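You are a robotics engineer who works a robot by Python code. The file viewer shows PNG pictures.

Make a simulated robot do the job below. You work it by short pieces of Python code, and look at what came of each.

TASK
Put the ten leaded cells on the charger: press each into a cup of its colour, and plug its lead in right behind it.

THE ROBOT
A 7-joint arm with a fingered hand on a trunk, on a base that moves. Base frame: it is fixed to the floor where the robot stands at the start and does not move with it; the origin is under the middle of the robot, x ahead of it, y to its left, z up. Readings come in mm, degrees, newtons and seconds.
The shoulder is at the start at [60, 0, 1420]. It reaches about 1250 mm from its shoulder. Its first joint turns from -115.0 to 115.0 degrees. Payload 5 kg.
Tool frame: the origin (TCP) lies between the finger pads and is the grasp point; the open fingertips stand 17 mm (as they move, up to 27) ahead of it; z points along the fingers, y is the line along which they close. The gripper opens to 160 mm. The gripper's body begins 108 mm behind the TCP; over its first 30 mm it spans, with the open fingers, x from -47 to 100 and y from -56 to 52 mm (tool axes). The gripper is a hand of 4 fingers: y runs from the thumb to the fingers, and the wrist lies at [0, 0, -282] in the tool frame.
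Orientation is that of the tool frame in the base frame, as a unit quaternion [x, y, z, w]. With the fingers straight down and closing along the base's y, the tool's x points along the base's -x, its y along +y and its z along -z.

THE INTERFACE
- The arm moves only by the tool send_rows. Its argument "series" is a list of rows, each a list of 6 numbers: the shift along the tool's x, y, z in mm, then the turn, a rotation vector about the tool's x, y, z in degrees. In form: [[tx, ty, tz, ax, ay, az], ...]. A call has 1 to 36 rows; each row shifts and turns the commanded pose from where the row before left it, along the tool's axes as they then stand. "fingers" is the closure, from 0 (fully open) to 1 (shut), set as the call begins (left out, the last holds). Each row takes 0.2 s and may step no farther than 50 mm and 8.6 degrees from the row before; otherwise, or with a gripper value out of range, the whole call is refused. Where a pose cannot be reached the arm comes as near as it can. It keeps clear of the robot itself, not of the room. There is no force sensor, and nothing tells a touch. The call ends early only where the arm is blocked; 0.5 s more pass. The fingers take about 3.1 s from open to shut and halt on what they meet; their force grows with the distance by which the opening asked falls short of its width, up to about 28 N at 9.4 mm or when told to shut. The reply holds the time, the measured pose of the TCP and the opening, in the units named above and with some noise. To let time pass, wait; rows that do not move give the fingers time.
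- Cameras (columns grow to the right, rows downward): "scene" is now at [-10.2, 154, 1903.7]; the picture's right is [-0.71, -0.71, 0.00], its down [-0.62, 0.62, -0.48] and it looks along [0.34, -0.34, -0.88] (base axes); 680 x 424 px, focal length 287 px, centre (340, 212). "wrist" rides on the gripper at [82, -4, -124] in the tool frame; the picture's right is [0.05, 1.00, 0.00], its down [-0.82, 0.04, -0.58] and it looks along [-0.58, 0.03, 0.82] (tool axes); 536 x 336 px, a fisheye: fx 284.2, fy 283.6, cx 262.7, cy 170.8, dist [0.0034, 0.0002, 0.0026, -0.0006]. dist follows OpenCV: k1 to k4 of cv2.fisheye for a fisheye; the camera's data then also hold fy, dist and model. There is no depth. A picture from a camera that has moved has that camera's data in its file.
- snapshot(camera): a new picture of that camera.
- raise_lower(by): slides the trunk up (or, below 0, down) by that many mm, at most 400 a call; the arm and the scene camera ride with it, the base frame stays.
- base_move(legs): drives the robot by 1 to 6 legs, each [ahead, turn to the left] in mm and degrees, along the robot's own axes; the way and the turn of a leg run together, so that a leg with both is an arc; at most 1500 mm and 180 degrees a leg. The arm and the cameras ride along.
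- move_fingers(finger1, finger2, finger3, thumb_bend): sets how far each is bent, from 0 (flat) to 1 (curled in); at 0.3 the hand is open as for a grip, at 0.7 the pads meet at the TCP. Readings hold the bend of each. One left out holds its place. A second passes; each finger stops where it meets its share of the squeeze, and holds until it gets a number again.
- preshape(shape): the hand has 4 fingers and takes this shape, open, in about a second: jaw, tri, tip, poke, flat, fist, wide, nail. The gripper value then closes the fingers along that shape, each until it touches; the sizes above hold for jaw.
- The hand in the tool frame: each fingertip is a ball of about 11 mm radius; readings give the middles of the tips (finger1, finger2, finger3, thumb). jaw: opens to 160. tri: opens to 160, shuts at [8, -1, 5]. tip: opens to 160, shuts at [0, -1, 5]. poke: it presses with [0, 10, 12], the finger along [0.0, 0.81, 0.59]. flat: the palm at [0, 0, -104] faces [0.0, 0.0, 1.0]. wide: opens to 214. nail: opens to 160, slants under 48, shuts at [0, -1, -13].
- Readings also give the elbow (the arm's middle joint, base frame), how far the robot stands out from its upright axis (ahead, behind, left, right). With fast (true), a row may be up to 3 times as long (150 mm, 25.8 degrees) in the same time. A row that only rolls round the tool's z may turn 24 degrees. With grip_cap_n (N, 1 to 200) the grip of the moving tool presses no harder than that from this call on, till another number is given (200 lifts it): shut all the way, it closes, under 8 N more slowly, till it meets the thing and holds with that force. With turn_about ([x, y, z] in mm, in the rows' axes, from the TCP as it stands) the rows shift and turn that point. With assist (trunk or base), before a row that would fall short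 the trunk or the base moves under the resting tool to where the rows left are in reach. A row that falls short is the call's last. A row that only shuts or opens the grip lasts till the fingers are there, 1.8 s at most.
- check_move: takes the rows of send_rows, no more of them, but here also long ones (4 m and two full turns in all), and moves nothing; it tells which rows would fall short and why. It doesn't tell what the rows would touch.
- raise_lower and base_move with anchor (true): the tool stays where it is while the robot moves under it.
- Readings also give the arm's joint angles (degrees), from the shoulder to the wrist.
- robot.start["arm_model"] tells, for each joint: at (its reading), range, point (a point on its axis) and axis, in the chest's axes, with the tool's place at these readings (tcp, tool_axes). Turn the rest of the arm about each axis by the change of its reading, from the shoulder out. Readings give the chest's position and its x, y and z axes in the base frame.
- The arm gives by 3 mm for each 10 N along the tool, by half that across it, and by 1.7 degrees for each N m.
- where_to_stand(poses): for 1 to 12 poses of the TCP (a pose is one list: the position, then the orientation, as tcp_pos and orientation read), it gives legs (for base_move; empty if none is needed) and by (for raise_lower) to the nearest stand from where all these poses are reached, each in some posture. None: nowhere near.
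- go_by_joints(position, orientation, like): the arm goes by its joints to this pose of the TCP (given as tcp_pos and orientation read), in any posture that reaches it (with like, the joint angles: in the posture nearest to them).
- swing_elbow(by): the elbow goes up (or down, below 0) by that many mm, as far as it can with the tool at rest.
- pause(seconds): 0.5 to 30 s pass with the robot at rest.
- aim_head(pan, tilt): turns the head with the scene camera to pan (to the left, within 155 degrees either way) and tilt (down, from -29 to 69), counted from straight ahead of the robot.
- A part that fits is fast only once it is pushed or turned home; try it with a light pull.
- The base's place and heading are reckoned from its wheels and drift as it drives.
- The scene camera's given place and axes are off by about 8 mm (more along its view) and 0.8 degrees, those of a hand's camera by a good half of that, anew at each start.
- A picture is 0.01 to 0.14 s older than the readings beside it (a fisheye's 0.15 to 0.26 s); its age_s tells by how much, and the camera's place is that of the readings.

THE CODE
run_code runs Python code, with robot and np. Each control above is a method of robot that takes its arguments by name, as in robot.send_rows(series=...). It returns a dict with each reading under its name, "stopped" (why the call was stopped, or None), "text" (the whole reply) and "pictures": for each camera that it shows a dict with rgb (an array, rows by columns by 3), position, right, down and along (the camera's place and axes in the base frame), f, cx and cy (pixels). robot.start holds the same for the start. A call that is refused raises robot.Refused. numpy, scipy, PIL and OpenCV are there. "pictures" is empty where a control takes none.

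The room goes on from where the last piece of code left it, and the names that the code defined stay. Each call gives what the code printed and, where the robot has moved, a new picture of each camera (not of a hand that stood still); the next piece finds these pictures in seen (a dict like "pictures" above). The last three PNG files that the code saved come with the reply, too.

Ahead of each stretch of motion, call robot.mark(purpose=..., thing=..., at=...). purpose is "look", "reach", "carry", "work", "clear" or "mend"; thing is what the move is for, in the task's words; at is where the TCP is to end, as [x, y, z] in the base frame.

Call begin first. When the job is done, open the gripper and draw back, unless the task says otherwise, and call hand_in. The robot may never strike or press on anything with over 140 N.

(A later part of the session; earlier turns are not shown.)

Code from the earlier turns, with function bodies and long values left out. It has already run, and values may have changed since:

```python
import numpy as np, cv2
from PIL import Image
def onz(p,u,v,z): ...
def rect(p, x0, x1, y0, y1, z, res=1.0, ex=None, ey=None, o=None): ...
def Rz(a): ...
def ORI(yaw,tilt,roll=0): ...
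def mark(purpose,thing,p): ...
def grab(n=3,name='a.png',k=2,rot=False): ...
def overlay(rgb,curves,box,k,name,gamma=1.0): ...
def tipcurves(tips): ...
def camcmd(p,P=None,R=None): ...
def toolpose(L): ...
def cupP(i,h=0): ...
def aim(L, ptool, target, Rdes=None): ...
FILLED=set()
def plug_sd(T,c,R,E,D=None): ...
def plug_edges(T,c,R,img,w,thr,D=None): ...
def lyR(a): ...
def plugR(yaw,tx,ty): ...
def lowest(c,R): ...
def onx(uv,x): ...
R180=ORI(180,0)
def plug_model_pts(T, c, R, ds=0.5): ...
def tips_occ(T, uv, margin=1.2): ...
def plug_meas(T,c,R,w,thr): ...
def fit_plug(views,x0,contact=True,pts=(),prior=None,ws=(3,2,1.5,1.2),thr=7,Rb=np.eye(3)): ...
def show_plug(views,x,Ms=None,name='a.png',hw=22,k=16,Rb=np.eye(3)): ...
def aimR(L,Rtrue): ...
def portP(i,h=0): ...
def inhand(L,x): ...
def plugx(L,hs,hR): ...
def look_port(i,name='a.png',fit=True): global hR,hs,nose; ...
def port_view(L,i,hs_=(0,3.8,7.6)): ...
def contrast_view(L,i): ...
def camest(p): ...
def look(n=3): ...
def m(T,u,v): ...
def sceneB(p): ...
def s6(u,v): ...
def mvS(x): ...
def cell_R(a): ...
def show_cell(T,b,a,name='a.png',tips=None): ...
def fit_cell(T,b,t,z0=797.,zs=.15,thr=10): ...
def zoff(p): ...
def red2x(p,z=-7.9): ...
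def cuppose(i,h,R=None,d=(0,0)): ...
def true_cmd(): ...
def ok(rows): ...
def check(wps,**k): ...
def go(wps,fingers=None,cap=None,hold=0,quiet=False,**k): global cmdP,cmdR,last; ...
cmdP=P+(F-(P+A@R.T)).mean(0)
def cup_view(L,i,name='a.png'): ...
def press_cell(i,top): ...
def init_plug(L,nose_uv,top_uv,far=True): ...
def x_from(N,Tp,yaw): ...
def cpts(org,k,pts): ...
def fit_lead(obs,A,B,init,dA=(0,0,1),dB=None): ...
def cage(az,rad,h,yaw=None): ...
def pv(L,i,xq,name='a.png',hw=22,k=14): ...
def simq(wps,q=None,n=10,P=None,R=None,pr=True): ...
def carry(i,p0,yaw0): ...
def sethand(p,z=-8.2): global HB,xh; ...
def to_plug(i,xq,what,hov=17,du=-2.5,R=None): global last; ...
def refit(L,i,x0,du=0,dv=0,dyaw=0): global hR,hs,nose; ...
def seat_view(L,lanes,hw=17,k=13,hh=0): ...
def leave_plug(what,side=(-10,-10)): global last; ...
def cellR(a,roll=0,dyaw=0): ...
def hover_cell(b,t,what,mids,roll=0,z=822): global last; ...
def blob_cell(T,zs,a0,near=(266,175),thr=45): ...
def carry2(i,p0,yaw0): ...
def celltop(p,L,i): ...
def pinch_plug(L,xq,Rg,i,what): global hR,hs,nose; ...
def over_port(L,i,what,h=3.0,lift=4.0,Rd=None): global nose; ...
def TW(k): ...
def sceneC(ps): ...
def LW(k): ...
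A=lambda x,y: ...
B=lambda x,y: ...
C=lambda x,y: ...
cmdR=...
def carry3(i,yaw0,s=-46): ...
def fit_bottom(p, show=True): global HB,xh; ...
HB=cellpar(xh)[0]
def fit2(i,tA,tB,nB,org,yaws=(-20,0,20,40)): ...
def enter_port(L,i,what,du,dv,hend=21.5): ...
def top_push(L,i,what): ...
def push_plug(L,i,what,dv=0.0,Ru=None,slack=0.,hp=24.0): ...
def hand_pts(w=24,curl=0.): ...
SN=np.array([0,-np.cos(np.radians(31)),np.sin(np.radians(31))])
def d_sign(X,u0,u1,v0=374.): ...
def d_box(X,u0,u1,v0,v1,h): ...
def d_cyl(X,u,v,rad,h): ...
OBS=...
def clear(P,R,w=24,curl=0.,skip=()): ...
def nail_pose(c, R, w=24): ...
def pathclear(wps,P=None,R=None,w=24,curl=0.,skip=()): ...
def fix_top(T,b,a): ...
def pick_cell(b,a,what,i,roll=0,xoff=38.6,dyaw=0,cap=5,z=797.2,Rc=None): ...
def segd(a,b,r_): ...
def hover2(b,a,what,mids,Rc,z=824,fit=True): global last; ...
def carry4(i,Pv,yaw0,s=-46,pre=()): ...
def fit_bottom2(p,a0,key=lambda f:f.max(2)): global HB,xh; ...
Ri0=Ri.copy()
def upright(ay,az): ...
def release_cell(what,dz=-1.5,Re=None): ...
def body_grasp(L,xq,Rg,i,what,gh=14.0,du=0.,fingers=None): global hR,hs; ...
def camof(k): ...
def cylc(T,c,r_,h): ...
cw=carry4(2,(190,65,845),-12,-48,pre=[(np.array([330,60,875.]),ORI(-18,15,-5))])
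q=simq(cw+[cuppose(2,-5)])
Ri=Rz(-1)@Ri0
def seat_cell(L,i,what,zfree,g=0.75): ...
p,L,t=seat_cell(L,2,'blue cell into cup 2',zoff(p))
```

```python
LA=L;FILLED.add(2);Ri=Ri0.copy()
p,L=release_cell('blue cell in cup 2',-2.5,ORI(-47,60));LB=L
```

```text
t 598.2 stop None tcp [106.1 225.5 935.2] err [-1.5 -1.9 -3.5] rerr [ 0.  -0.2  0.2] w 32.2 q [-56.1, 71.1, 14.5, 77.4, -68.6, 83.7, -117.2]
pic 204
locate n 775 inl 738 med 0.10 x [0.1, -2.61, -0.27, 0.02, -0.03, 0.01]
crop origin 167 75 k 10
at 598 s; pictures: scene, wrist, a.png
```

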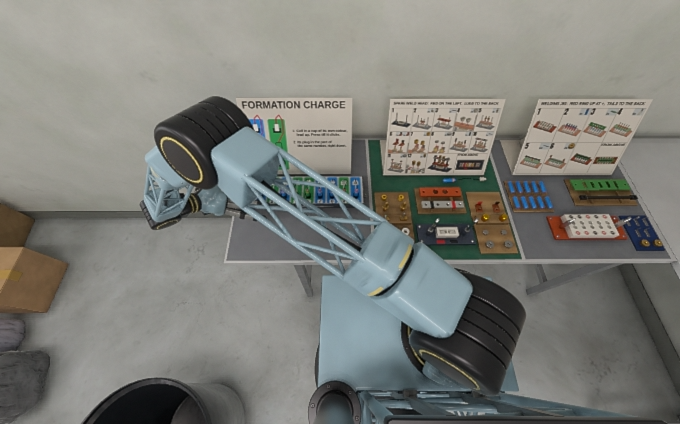

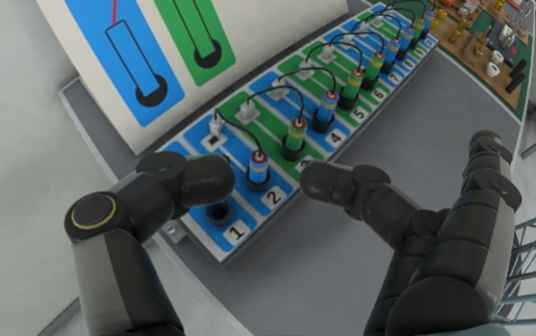

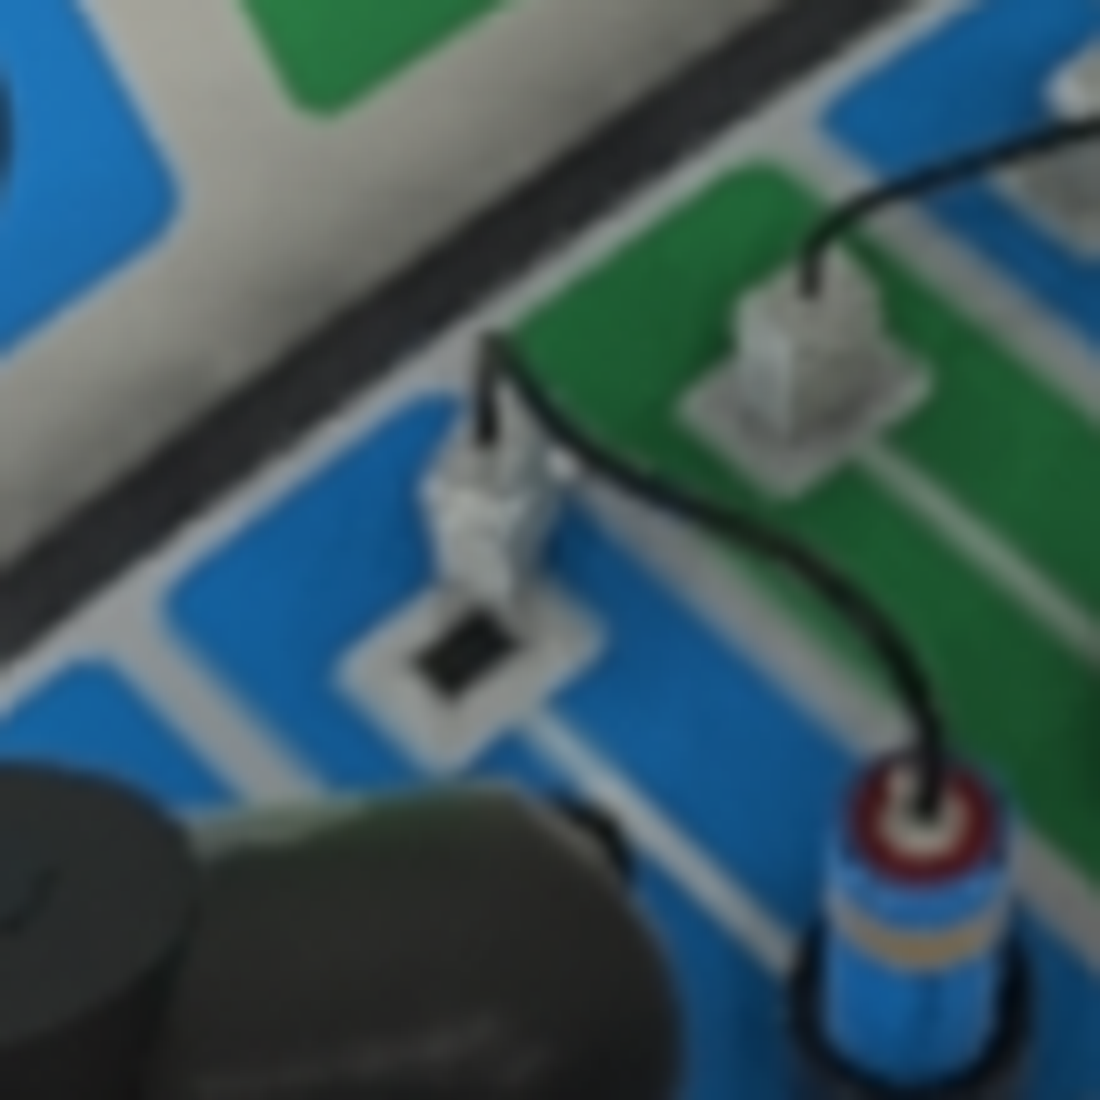

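```python
xq=fit2(2,(64,295),(485,447),(495,580),(167,75),yaws=(10,25,40))
```

```text
nose [7.2 3.9 1.5] tops [array([ 7.9,  2.8, 25.1]), array([20.1, 21.9, -6.6])]
top [ 8.9  3.6 23.4] [0.4, 0.4]
plug [134.7, 312.4, 842.2, 23.8, 2.2, 1.0] n [111, 137] med 0.21
plug [134.7, 312.5, 842.2, 24.3, 2.1, 0.9] n [109, 138] med 0.21
plug [134.7, 312.4, 842.2, 24.4, 1.9, 0.8] n [110, 136] med 0.21
[ 8.7  3.8  7.6 23.8  2.2  1. ]
at 598 s; pictures: a.png
```

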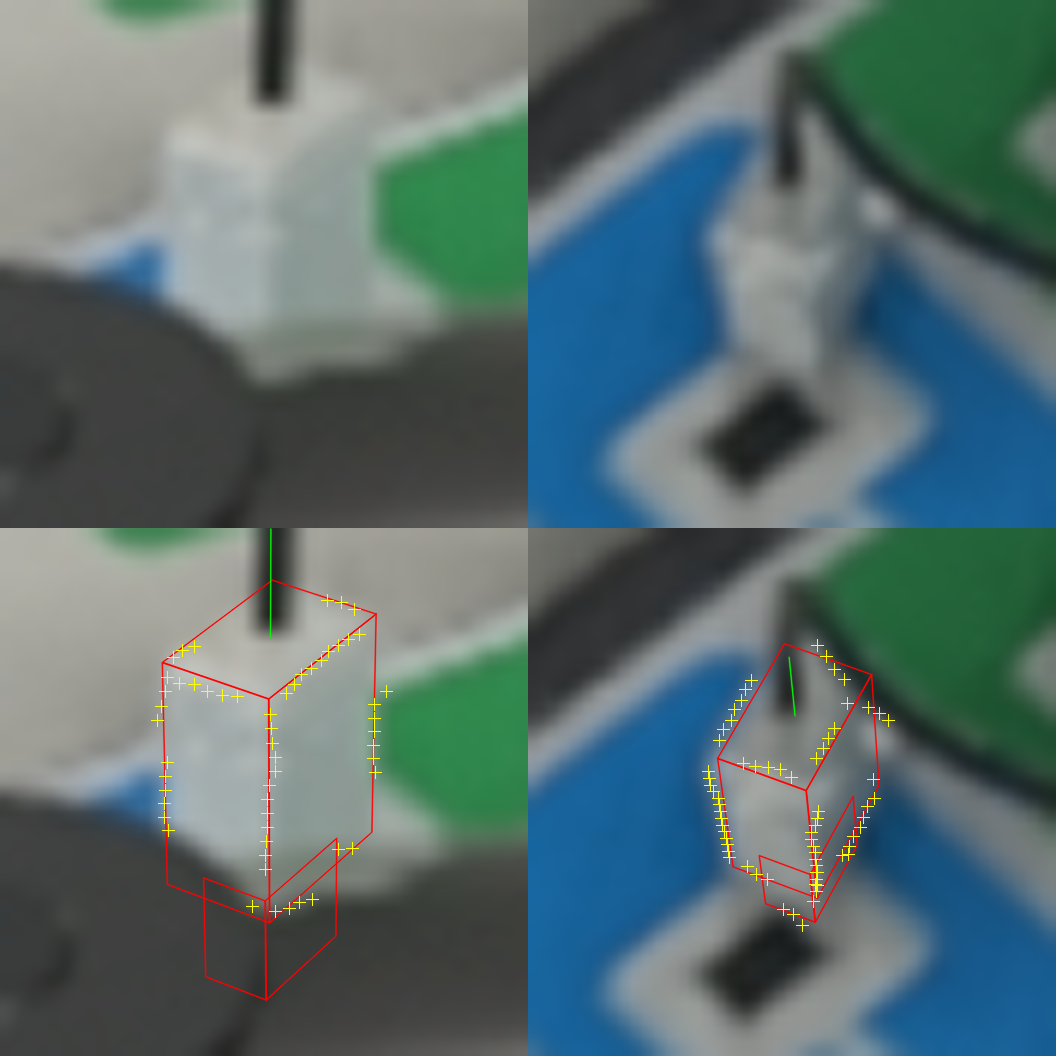

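```python
Rg=plugR(24,-3,2.5)@R180
p,L,Rg=to_plug(2,xq,'plug of cell 2',hov=5,du=0,R=Rg)
LC=L
x,Ms=fit_plug([LB,LC],xq,True,prior=(xq,np.array([2,2,2,10,5,5])));show_plug([LB,LC],x,Ms,'b.png',k=12);print(x-np.r_[portP(2),0,0,0])
```

```text
21 every row is in reach
t 603.9 stop None tcp [136.  313.3 875.1] err [-1.3 -1.5 -6.1] rerr [-0.3  0.   0. ] w 19.3 q [-26.1, 64.4, 20.3, 81.5, -23.1, 39.2, -61.3]
pic 205
locate n 419 inl 370 med 0.29 x [-3.23, -2.47, -0.93, -0.76, -0.03, -0.21]
[ 7.5  2.1 39.5] [[30.3, 120.9, -12.2], [0.0, 19.5, 5.8], [-30.0, 125.4, -14.7], [0.2, -21.6, 4.8]]
plug [135.0, 312.3, 842.3, 23.8, -1.7, -0.9] n [139, 108] med 0.20
[ 9.   3.7  7.7 23.8 -1.7 -0.9]
at 604 s; pictures: scene, wrist, a.png, b.png
```

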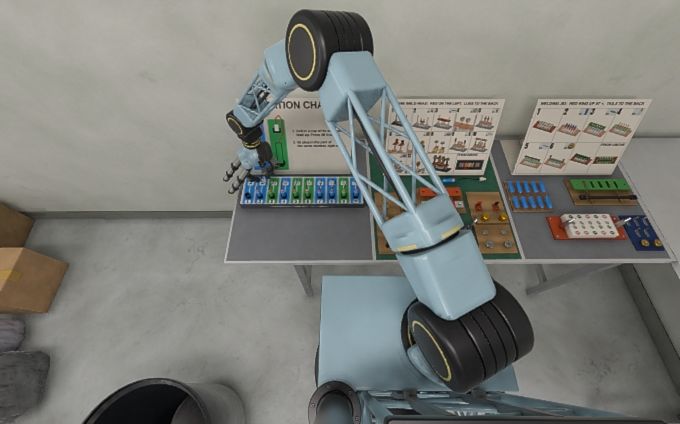

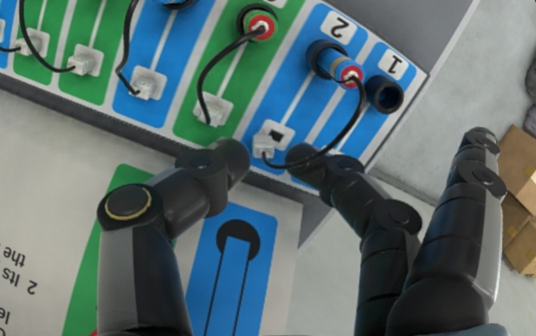

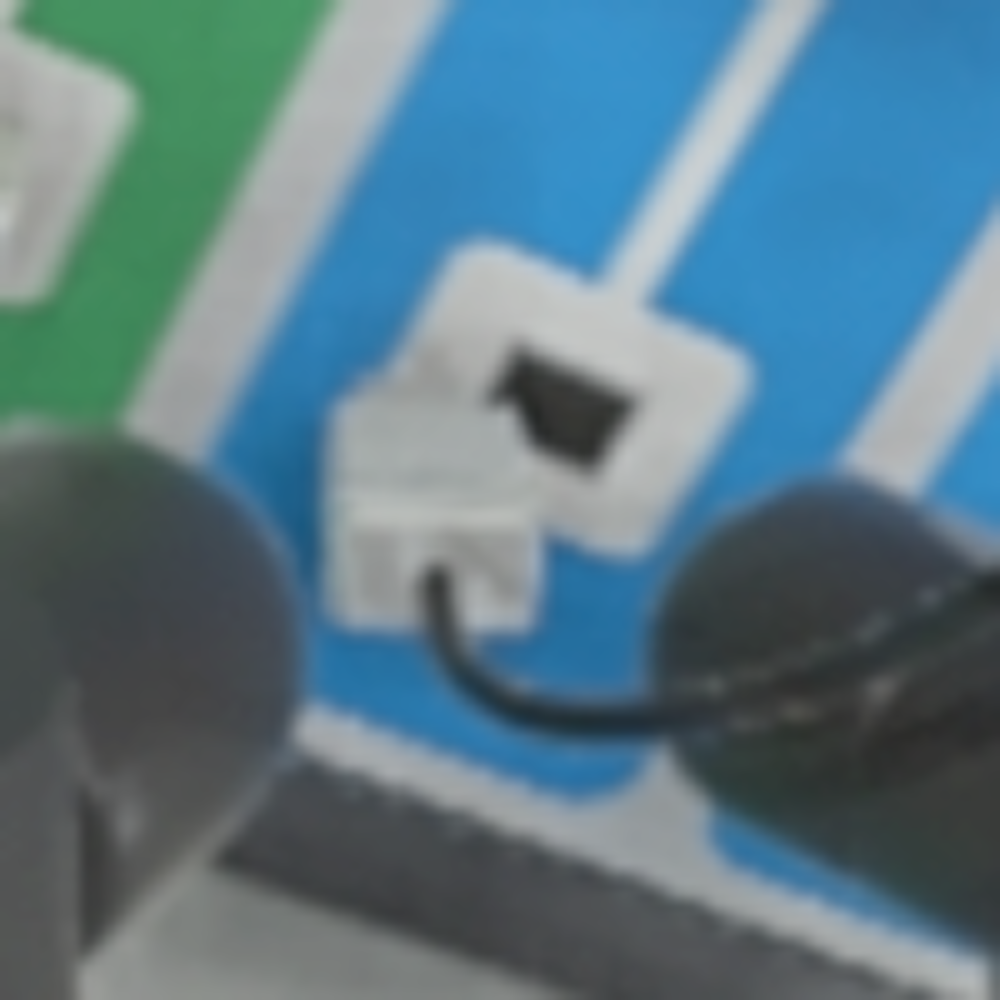

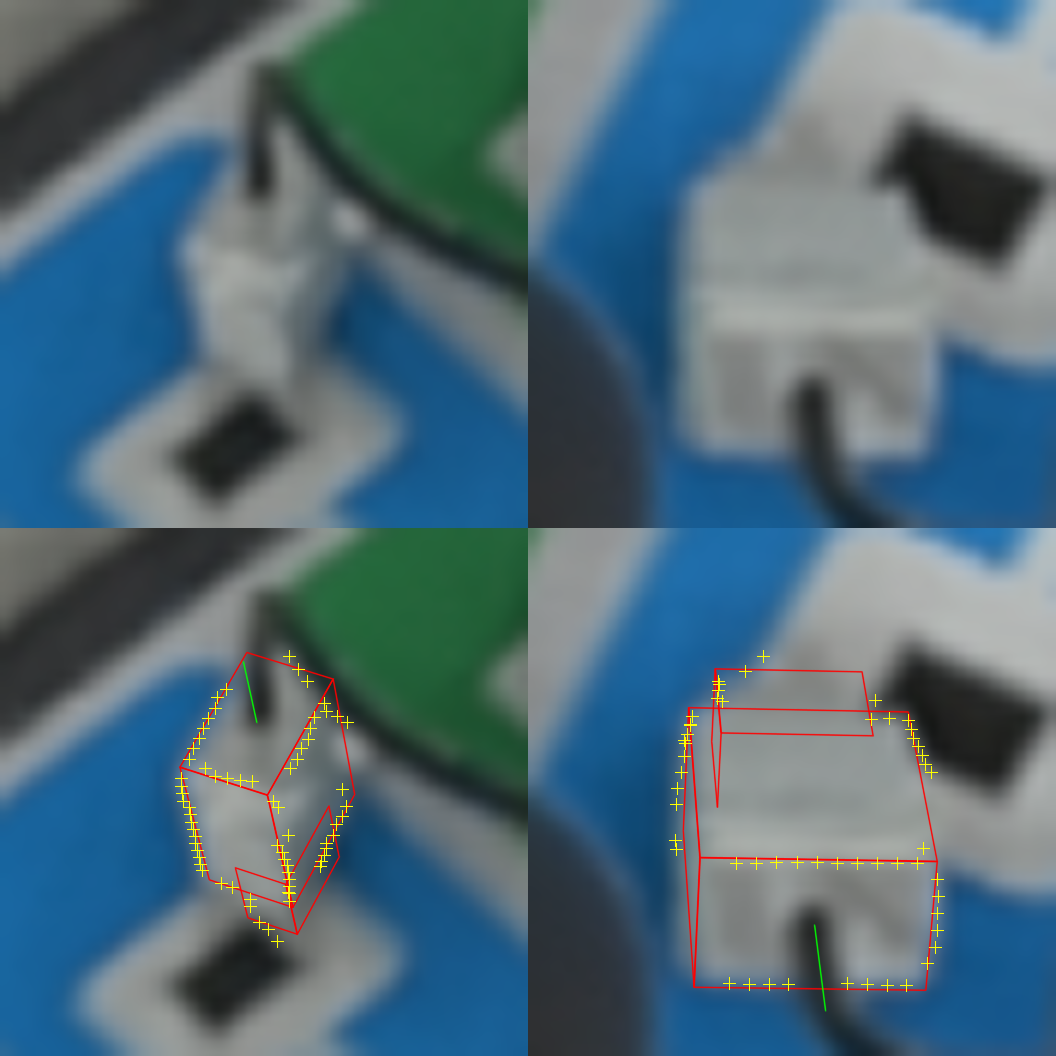

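```python
Rg=plugR(24,-3,1.5)@R180
p,L=body_grasp(LC,x,Rg,2,'plug of cell 2')
p,L,x0=over_port(L,2,'plug of cell 2',h=3,lift=6)
```

```text
t 606.9 stop None tcp [136.3 313.2 863.7] err [-1.4 -4.1 -4.7] rerr [-0.4  0.3  0.5] w 9.3 q [-27.1, 65.3, 19.3, 80.9, -23.9, 38.7, -60.9]
pic 206
locate n 393 inl 343 med 0.29 x [-2.66, -1.93, -0.72, -0.69, 0.2, 0.01]
[[29.4, 103.3, 1.7], [0.5, 13.2, 6.4], [-29.3, 99.2, 3.1], [-0.1, -17.9, 4.3]] [ 8.5  3.1 27.9]
plug [135.0, 313.1, 842.3, 25.0, -0.6, 1.4] n [53] med 0.09
[-1.7 -2.  20.1] [[-0.01, -1.0, 0.03], [-1.0, 0.01, 0.02], [-0.02, -0.03, -1.0]]
t 609.0 stop None tcp [126.4 309.1 866.1] err [-1.3 -4.1 -5.2] rerr [-0.2 -0.1  0.3] w 9.3 q [-32.2, 64.1, 12.9, 80.8, -16.6, 37.5, -39.2]
pic 207
locate n 567 inl 512 med 0.20 x [-2.43, -1.7, -0.72, -0.36, -0.04, -0.01]
pred [ 0.6  0.4 10.3 -0.   0.3 -0.2] tool h 30.406904980181594
nose rel port [0.6 0.4 2.7]
at 609 s; pictures: scene, wrist, b.png, a.png
```

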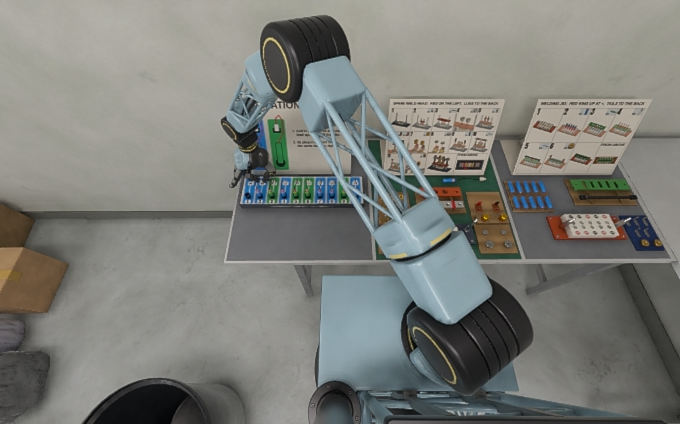

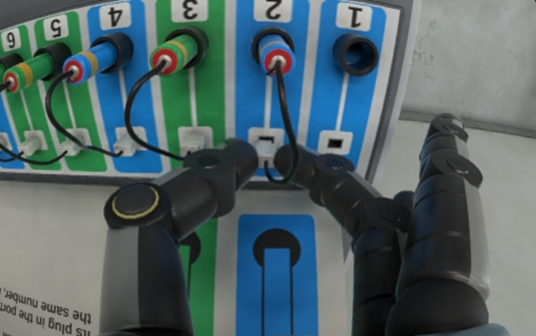

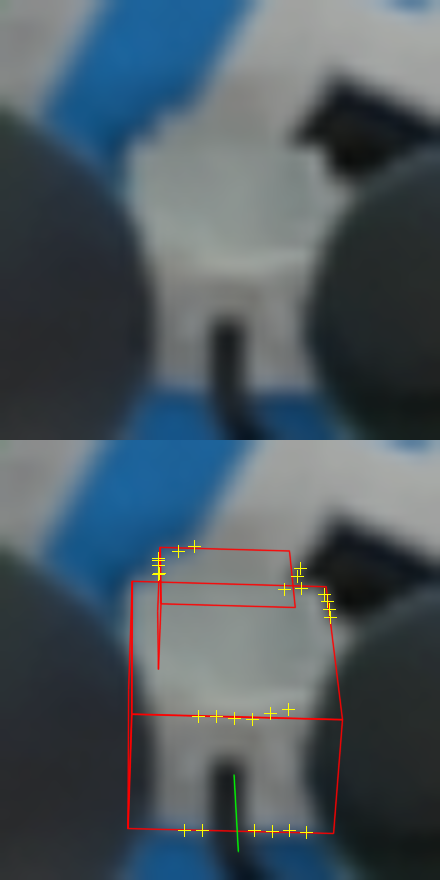

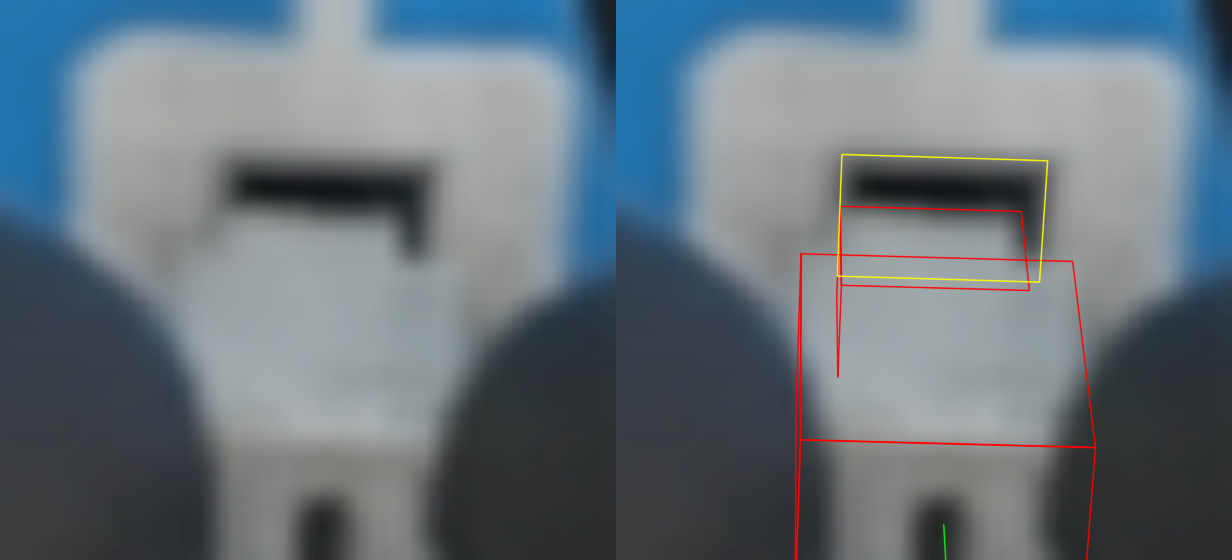

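```python
p,L=enter_port(L,2,'plug of cell 2 into port 2',-0.5,-0.5,hend=23.5)
```

```text
t 610.1 stop None tcp [126.4 308.4 858.9] err [-0.8 -4.3 -4. ] rerr [-0.2 -0.1  0.3] w 9.7 q [-32.4, 64.7, 12.9, 80.6, -16.7, 37.1, -39.1]
pic 208
locate n 519 inl 472 med 0.20 x [-3.47, -2.32, 1.38, -0.35, -0.03, 0.09]
[-2.1 -2.  25.1]
at 610 s; pictures: scene, wrist, a.png
```

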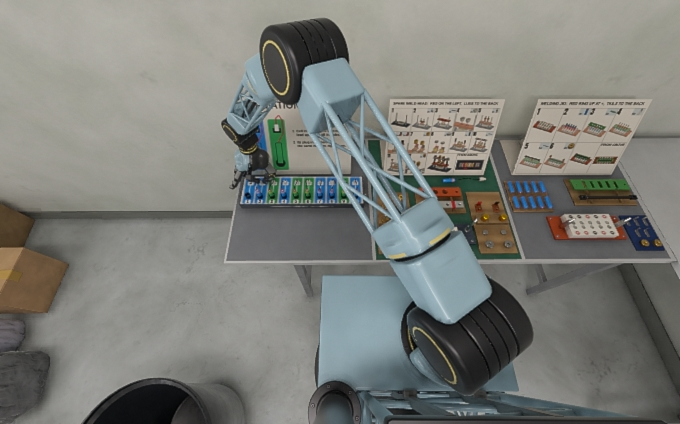

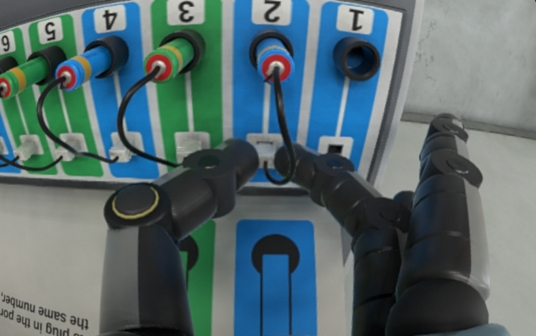

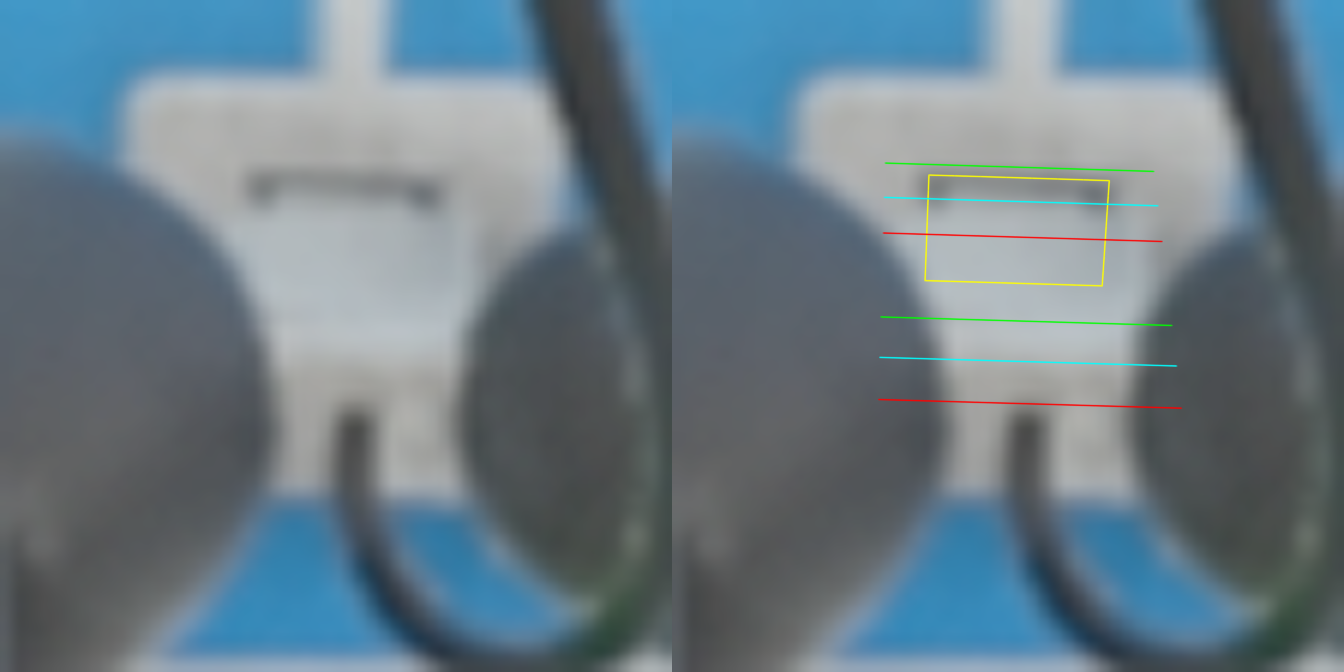

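```python
p,L=top_push(L,2,'plug of cell 2 into port 2')
p,L=push_plug(L,2,'plug of cell 2 into port 2',0.3,hp=23,slack=2.0)
```

```text
pic 209
locate n 598 inl 554 med 0.20 x [-2.88, -1.63, -1.14, -0.16, 0.31, -0.12]
[-0.7 -0.  38.7] [[29.9, 111.4, -3.1], [0.2, 6.9, 6.1], [-30.4, 112.7, -5.5], [-0.6, -12.4, 5.1]]
t 617.0 stop None tcp [125.  311.3 865.2] err [-3.4 -3.5  3.2] rerr [-0.1 -0.   0.1] w 0.3 q [-33.7, 64.0, 11.6, 80.7, -17.7, 36.8, -38.0]
pic 210
locate n 549 inl 491 med 0.20 x [-3.19, -1.58, -0.18, -0.21, 0.28, -0.13]
pushed [-3.2  2.  30.5] [-0.3, 7.1, 6.3] [-0.2, -11.1, 4.5]
t 618.3 stop None tcp [126.7 311.  870.2] err [-1.7 -3.7 -5.6] rerr [-0.3 -0.1  0.1] w 0.3 q [-33.6, 63.4, 11.7, 81.4, -17.6, 37.0, -38.0]
pic 211
locate n 576 inl 523 med 0.20 x [-3.36, -1.57, -0.84, -0.45, 0.08, -0.13]
pulled [-1.7  0.5 34.6]
at 618 s; pictures: scene, wrist, c.png, a.png, b.png
```

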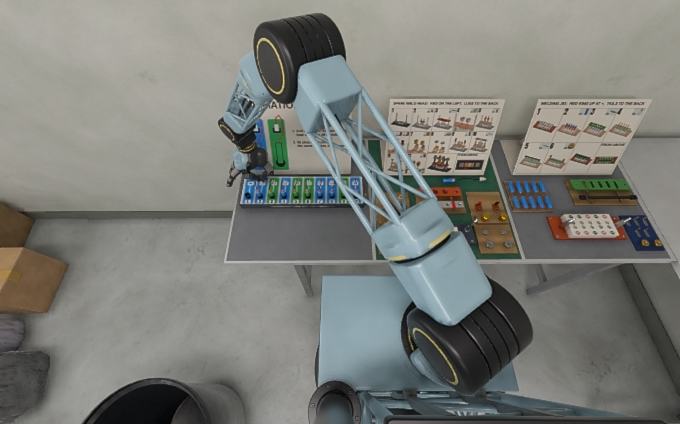

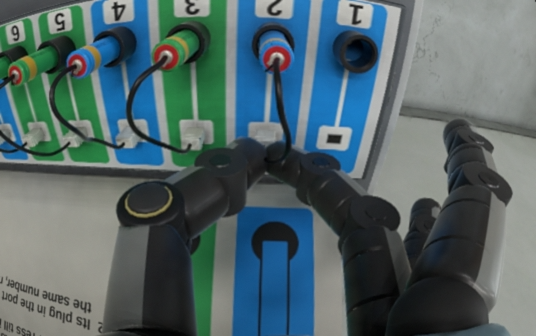

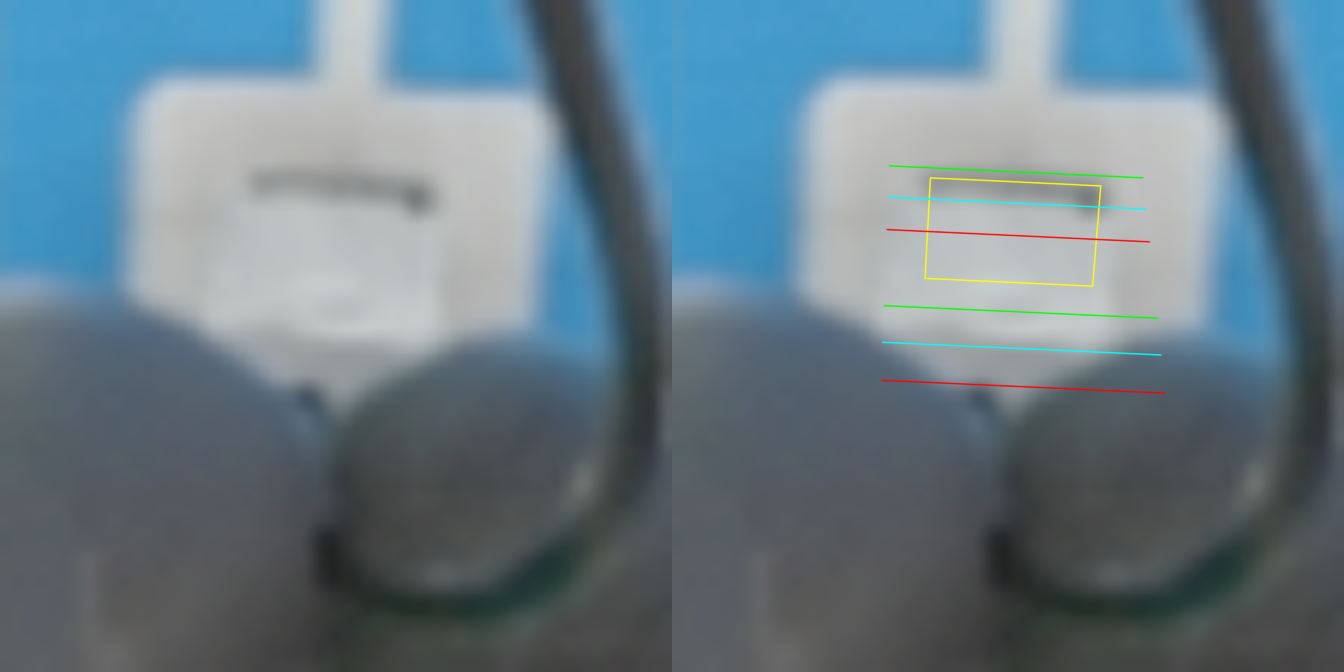

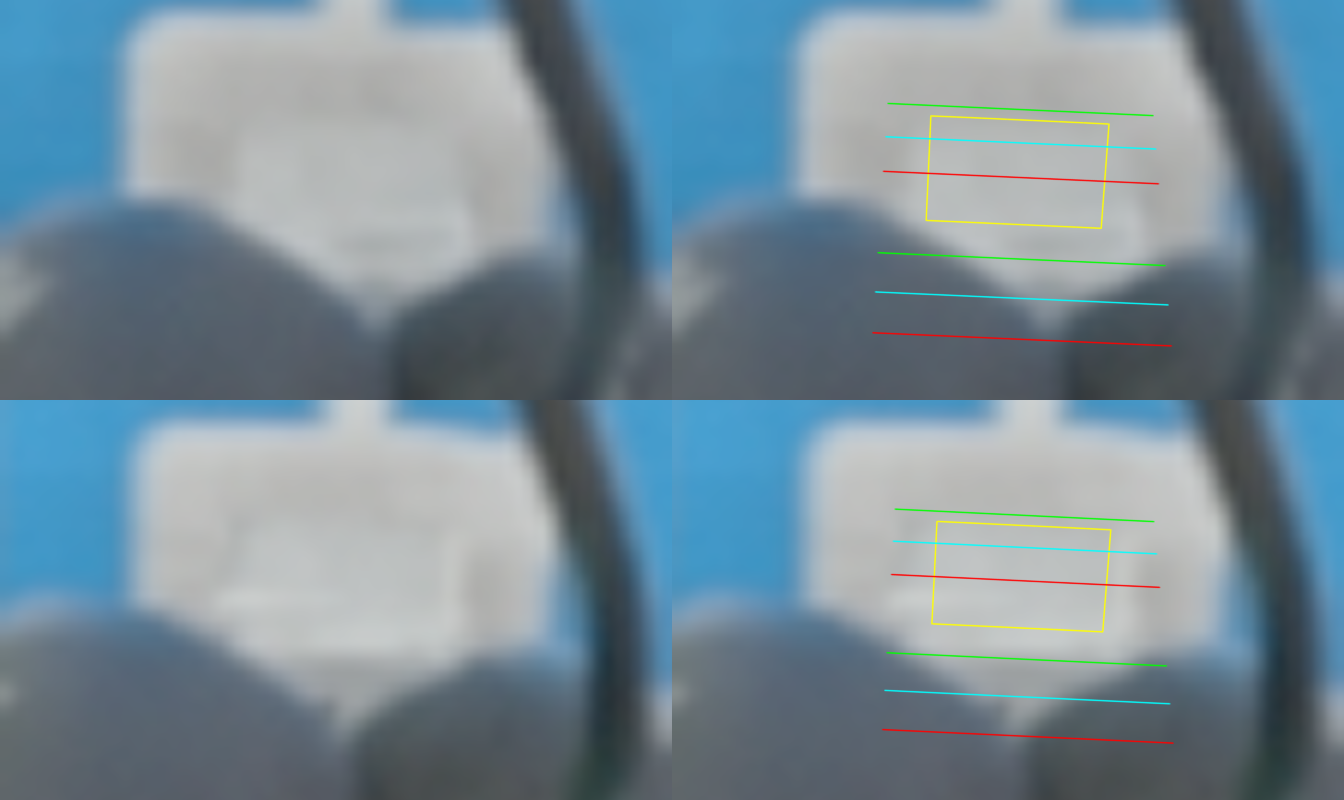

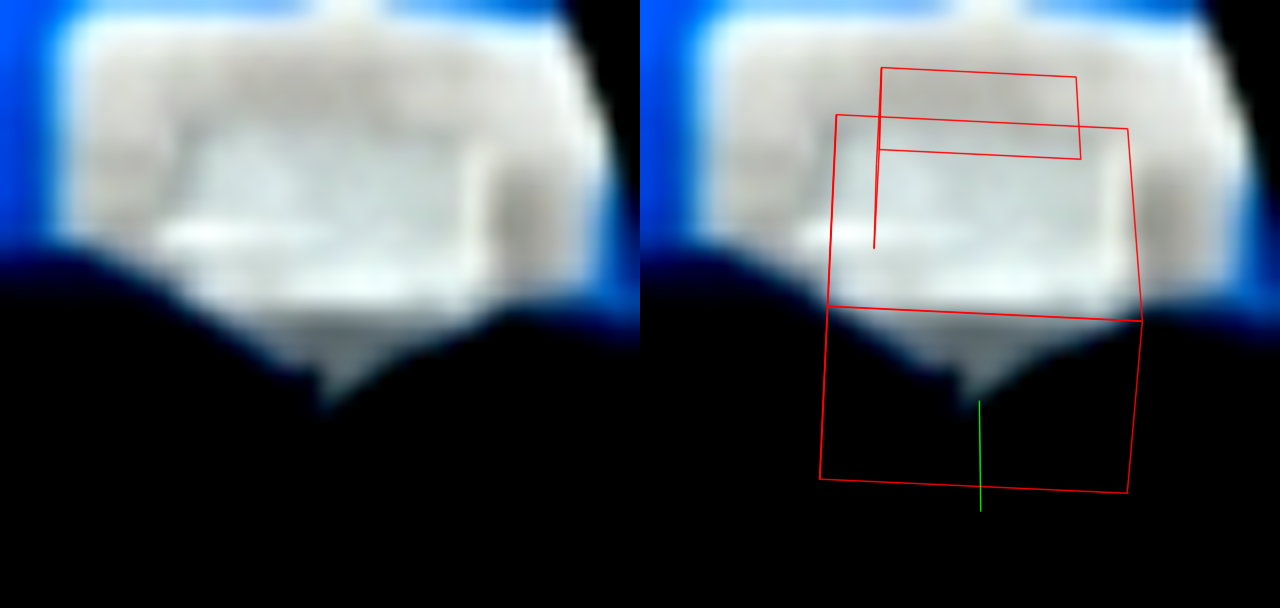

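```python
Ta,Tb,Tc=camof(172),camof(173),camof(175)
ims=[]
for T_ in(Tb,Tc):
    im=rect(T_,850,1090,280,400,797+6,0.2).copy()
    for u in range(860,1090,20): cv2.line(im,(int((u-850)/.2),0),(int((u-850)/.2),15),(255,255,0),1);cv2.putText(im,str(u),(int((u-850)/.2)-15,28),0,.45,(255,255,0),1)
    for v in range(290,400,10): cv2.line(im,(0,int((400-v)/.2)),(15,int((400-v)/.2)),(255,255,0),1);cv2.putText(im,str(v),(17,int((400-v)/.2)+4),0,.45,(255,255,0),1)
    ims.append(im)
Image.fromarray(np.vstack(ims)).save('a.png')
```

```text
at 618 s; pictures: a.png
```

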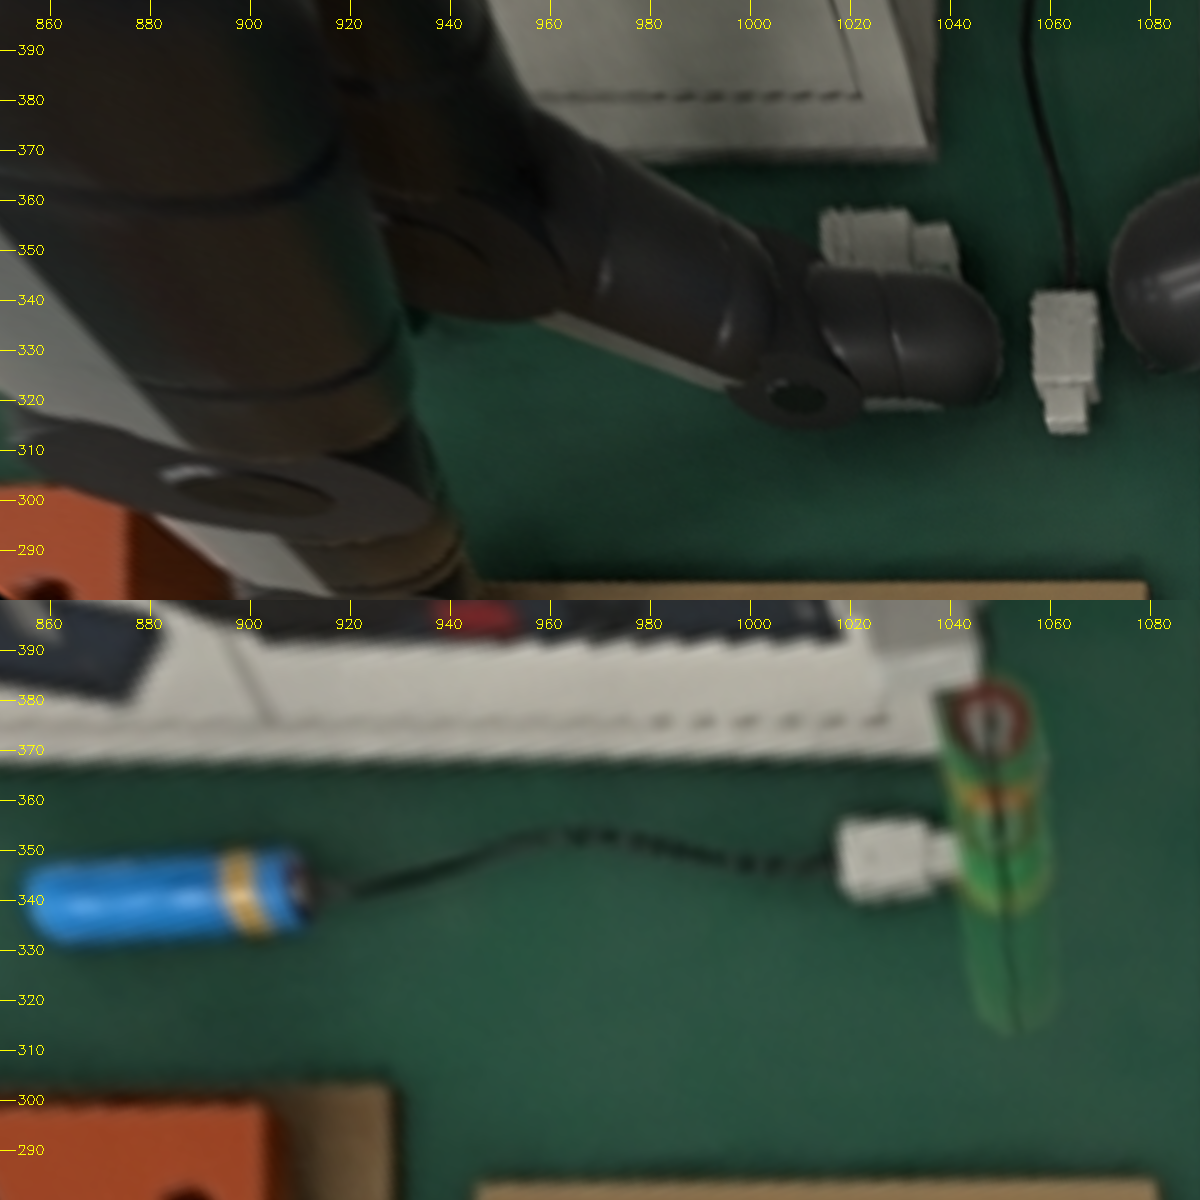

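```python
print(SN,np.degrees(np.arctan2(SN[2],-SN[1])))
OBS['sign2']=lambda X:d_sign(X,616,1043.5,373.);OBS['sign3']=lambda X:d_sign(X,1169,1600,373.)
OBS['cells']=lambda X:d_box(X,114,505,236,315,110)
sh=np.array([6.5,2,0])
def poseF(F,yaw,ti,ro,w_,z=799.8):
    R=ORI(yaw,ti,ro);P=np.r_[F,0]-R@np.array([0,10.5+w_/2,-12]);P[2]=z;return P,R
for yaw,ti in((35,0),(40,0),(40,4),(45,4),(45,0)):
    print(yaw,ti)
    for F in((1052,369),(1046,363),(1038,349),(1029,333)):
        P,R=poseF(F,yaw,ti,-1,40);print('  ',np.round(P),clear(P+sh,R,40,0,skip=('plugE',))[:3])
P,R=poseF((1052,369),40,2,-1,40);print(clear(P+sh,R,40,0)[:4])
P0=cmdP+[-18,-22,105];R0_=Rz(12)@cmdR
w=[(np.array([330,255,1010.]),ORI(175,0)),(np.array([650,235,1020.]),ORI(125,0)),(np.array([930,255,985.]),ORI(68,0)),(P+[6,-22,95],ORI(43,2,-1)),(P+[2,-3,30],R,20)]
q=simq([(P0,R0_)]+w);print(pathclear([(w_[0]+sh,)+w_[1:] for w_ in w],P0,R0_,w=40))
```

```text
[ 0.  -0.9  0.5] 31.0
35 0
   [1027.  352.  800.] [(-1.0, 'sign2', 'camera'), (6.6, 'sign3', 'f3a'), (7.9, 'mat', 'f1a')]
   [1021.  346.  800.] [(4.1, 'sign2', 'camera'), (7.9, 'mat', 'f1a'), (12.6, 'sign3', 'f3a')]
   [1013.  332.  800.] [(7.9, 'mat', 'f1a'), (10.2, 'board3', 'thumb ip'), (11.6, 'sign2', 'f1b')]
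   [1004.  316.  800.] [(4.7, 'board3', 'thumb1'), (7.9, 'mat', 'f1a'), (12.7, 'sign2', 'f1b')]
40 0
   [1029.  350.  800.] [(4.3, 'sign2', 'camera'), (7.9, 'mat', 'f1a'), (9.4, 'sign3', 'f3a')]
   [1023.  344.  800.] [(6.3, 'sign2', 'f2a'), (7.9, 'mat', 'f1a'), (14.4, 'board3', 'thumb ip')]
   [1015.  330.  800.] [(7.0, 'sign2', 'f1b'), (7.9, 'mat', 'f1a'), (8.7, 'board3', 'thumb ip')]
   [1006.  314.  800.] [(2.7, 'board3', 'thumb1'), (7.6, 'sign2', 'f1b'), (7.9, 'mat', 'f1a')]
40 4
   [1028.  350.  800.] [(5.8, 'mat', 'f3a'), (6.8, 'sign2', 'f2a'), (9.3, 'sign3', 'f3a')]
   [1022.  344.  800.] [(5.8, 'mat', 'f3a'), (6.3, 'sign2', 'f2a'), (13.8, 'board3', 'thumb ip')]
   [1014.  330.  800.] [(5.8, 'mat', 'f3a'), (8.2, 'board3', 'thumb ip'), (10.8, 'sign2', 'f1b')]
   [1005.  314.  800.] [(2.7, 'board3', 'thumb1'), (5.8, 'mat', 'f3a'), (10.6, 'sign2', 'f1b')]
45 4
   [1030.  348.  800.] [(5.8, 'mat', 'f3a'), (6.8, 'sign2', 'f2a'), (12.8, 'sign3', 'f3a')]
   [1024.  342.  800.] [(5.8, 'mat', 'f3a'), (6.3, 'sign2', 'f2a'), (10.9, 'board3', 'thumb ip')]
   [1016.  328.  800.] [(5.8, 'mat', 'f3a'), (6.6, 'sign2', 'f1b'), (7.2, 'board3', 'thumb1')]
   [1007.  312.  800.] [(1.4, 'board3', 'thumb1'), (5.2, 'sign2', 'f1b'), (5.8, 'mat', 'f3a')]
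45 0
   [1031.  348.  800.] [(6.2, 'sign2', 'f1c'), (7.9, 'mat', 'f1a'), (12.9, 'sign3', 'f3a')]
   [1025.  342.  800.] [(3.6, 'sign2', 'f1c'), (7.9, 'mat', 'f1a'), (11.5, 'board3', 'thumb ip')]
   [1017.  328.  800.] [(2.5, 'sign2', 'f1b'), (7.3, 'board3', 'thumb1'), (7.9, 'mat', 'f1a')]
   [1008.  312.  800.] [(1.4, 'board3', 'thumb1'), (2.1, 'sign2', 'f1b'), (7.9, 'mat', 'f1a')]
[(6.8, 'sign2', 'f2a'), (6.9, 'mat', 'f3a'), (9.3, 'sign3', 'f3a'), (10.7, 'plugE', 'thumb1')]
[-32.0, 54.0, 16.0, 85.0, -19.0, 43.0, -47.0] 0.0
[-20.0, 39.0, 12.0, 112.0, -16.0, 30.0, -43.0] 0.0
[4.0, 32.0, 2.0, 126.0, -3.0, 22.0, -36.0] 0.0
[22.0, 42.0, -9.0, 111.0, 13.0, 28.0, -19.0] 0.0
[25.0, 58.0, -12.0, 90.0, 23.0, 33.0, -5.0] 0.0
[25.0, 65.0, -12.0, 85.0, 24.0, 31.0, -2.0] 0.0
[((7.1, 'sign3', 'f3a'), [1040.0, 347.0, 847.0]), ((7.3, 'sign3', 'f3a'), [1037.0, 349.0, 830.0]), ((14.7, 'sign3', 'f3a'), [1041.0, 341.0, 866.0])]
at 618 s; pictures: none, as the robot has not moved
```

```python
P,R=poseF((1052,369),42,4,-2,40)
w=[(np.array([330,255,1010.]),ORI(175,0)),(np.array([650,235,1020.]),ORI(125,0)),(np.array([920,255,985.]),ORI(68,0)),(P+[-12,-28,100],ORI(44,4,-2)),(P+[-3,-7,36],R,20)]
print(pathclear([(w_[0]+sh,)+w_[1:] for w_ in w],P0,R0_,w=40))
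leave_plug('plug of cell 2')
if check(w):
    mark('reach','plug of the blue cell at the foot of the sign',P)
    last=robot.preshape(shape='nail')
    go(w,fingers=0.75,hold=2)
    p=grab(5,name=None);T=camcmd(p);zo=zoff(p);print(zo,p['tips'],last['width'])
    overlay(p['rgb'],tipcurves(p['tips']),(170,50,370,230),6,'a.png',0.7)
```

```text
[((13.7, 'sign3', 'f3a'), [1033.0, 345.0, 836.0]), ((17.9, 'sign3', 'f3a'), [1032.0, 342.0, 853.0]), ((28.4, 'sign3', 'f3a'), [1029.0, 336.0, 872.0])]
28 every row is in reach
t 628.1 stop None tcp [1025.1  343.1  832.4] err [-1.   0.5 -3.4] rerr [-0.3  0.1  0.2] w 39.5 q [27.4, 63.7, -8.5, 87.6, 23.6, 28.0, -5.0]
pic 212
-3.716971029058186 [[29.4, 124.5, -15.8], [0.1, 31.4, -11.7], [-30.6, 124.1, -15.0], [0.4, -32.6, -14.1]] 39.5
at 628 s; pictures: scene, wrist, a.png
```

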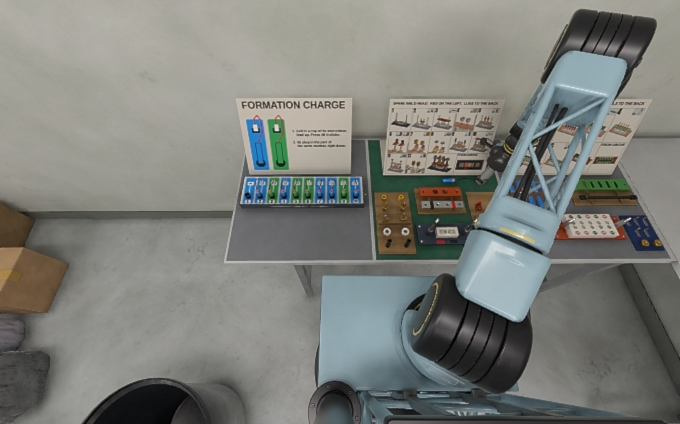

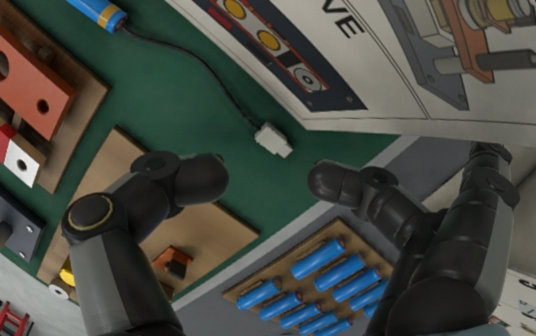

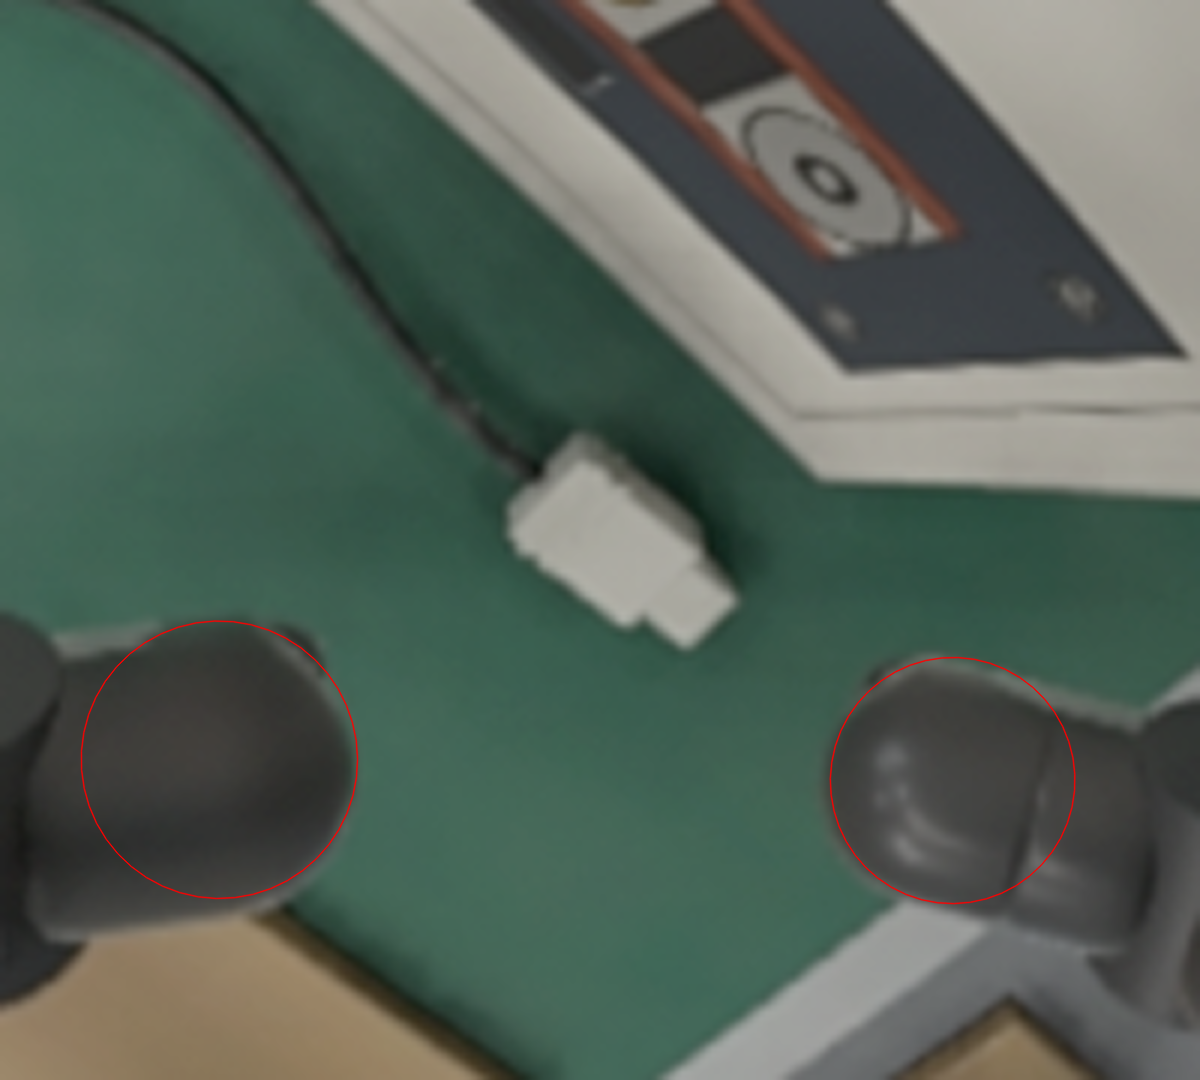

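```python
zs=797-zo
def Q(px,h): return onz(T,*cpts((170,50),6,[px])[0],zs+h)
cs=[Q(c,7.6) for c in[(578,457),(703,556),(627,630),(506,522)]];print(np.round(cs,1),np.mean(cs,0))
print('nose',Q((737,602),6.1),Q((688,648),6.1))
print('sign corner',Q((820,481),0),Q((820,481),2),'foot',Q((500,190),1),'board3',Q((400,1000),3))
print('cellboard corner',Q((1008,997),3))
print('side edge',Q((1190,497),20),Q((1190,497),30))
```

```text
[[1017.3  350.5  808.3]
 [1034.9  351.8  808.3]
 [1035.6  339.9  808.3]
 [1017.1  340.   808.3]] [1026.2  345.6  808.3]
nose [1042.4  350.3  806.8] [1042.7  342.6  806.8]
sign corner [1040.7  365.3  800.7] [1039.8  365.6  802.7] foot [992.9 364.  801.7] board3 [1055.5  280.9  803.7]
cellboard corner [1114.4  335.9  803.7]
side edge [1060.2  395.1  820.7] [1053.9  395.   830.7]
at 628 s; pictures: none, as the robot has not moved
```

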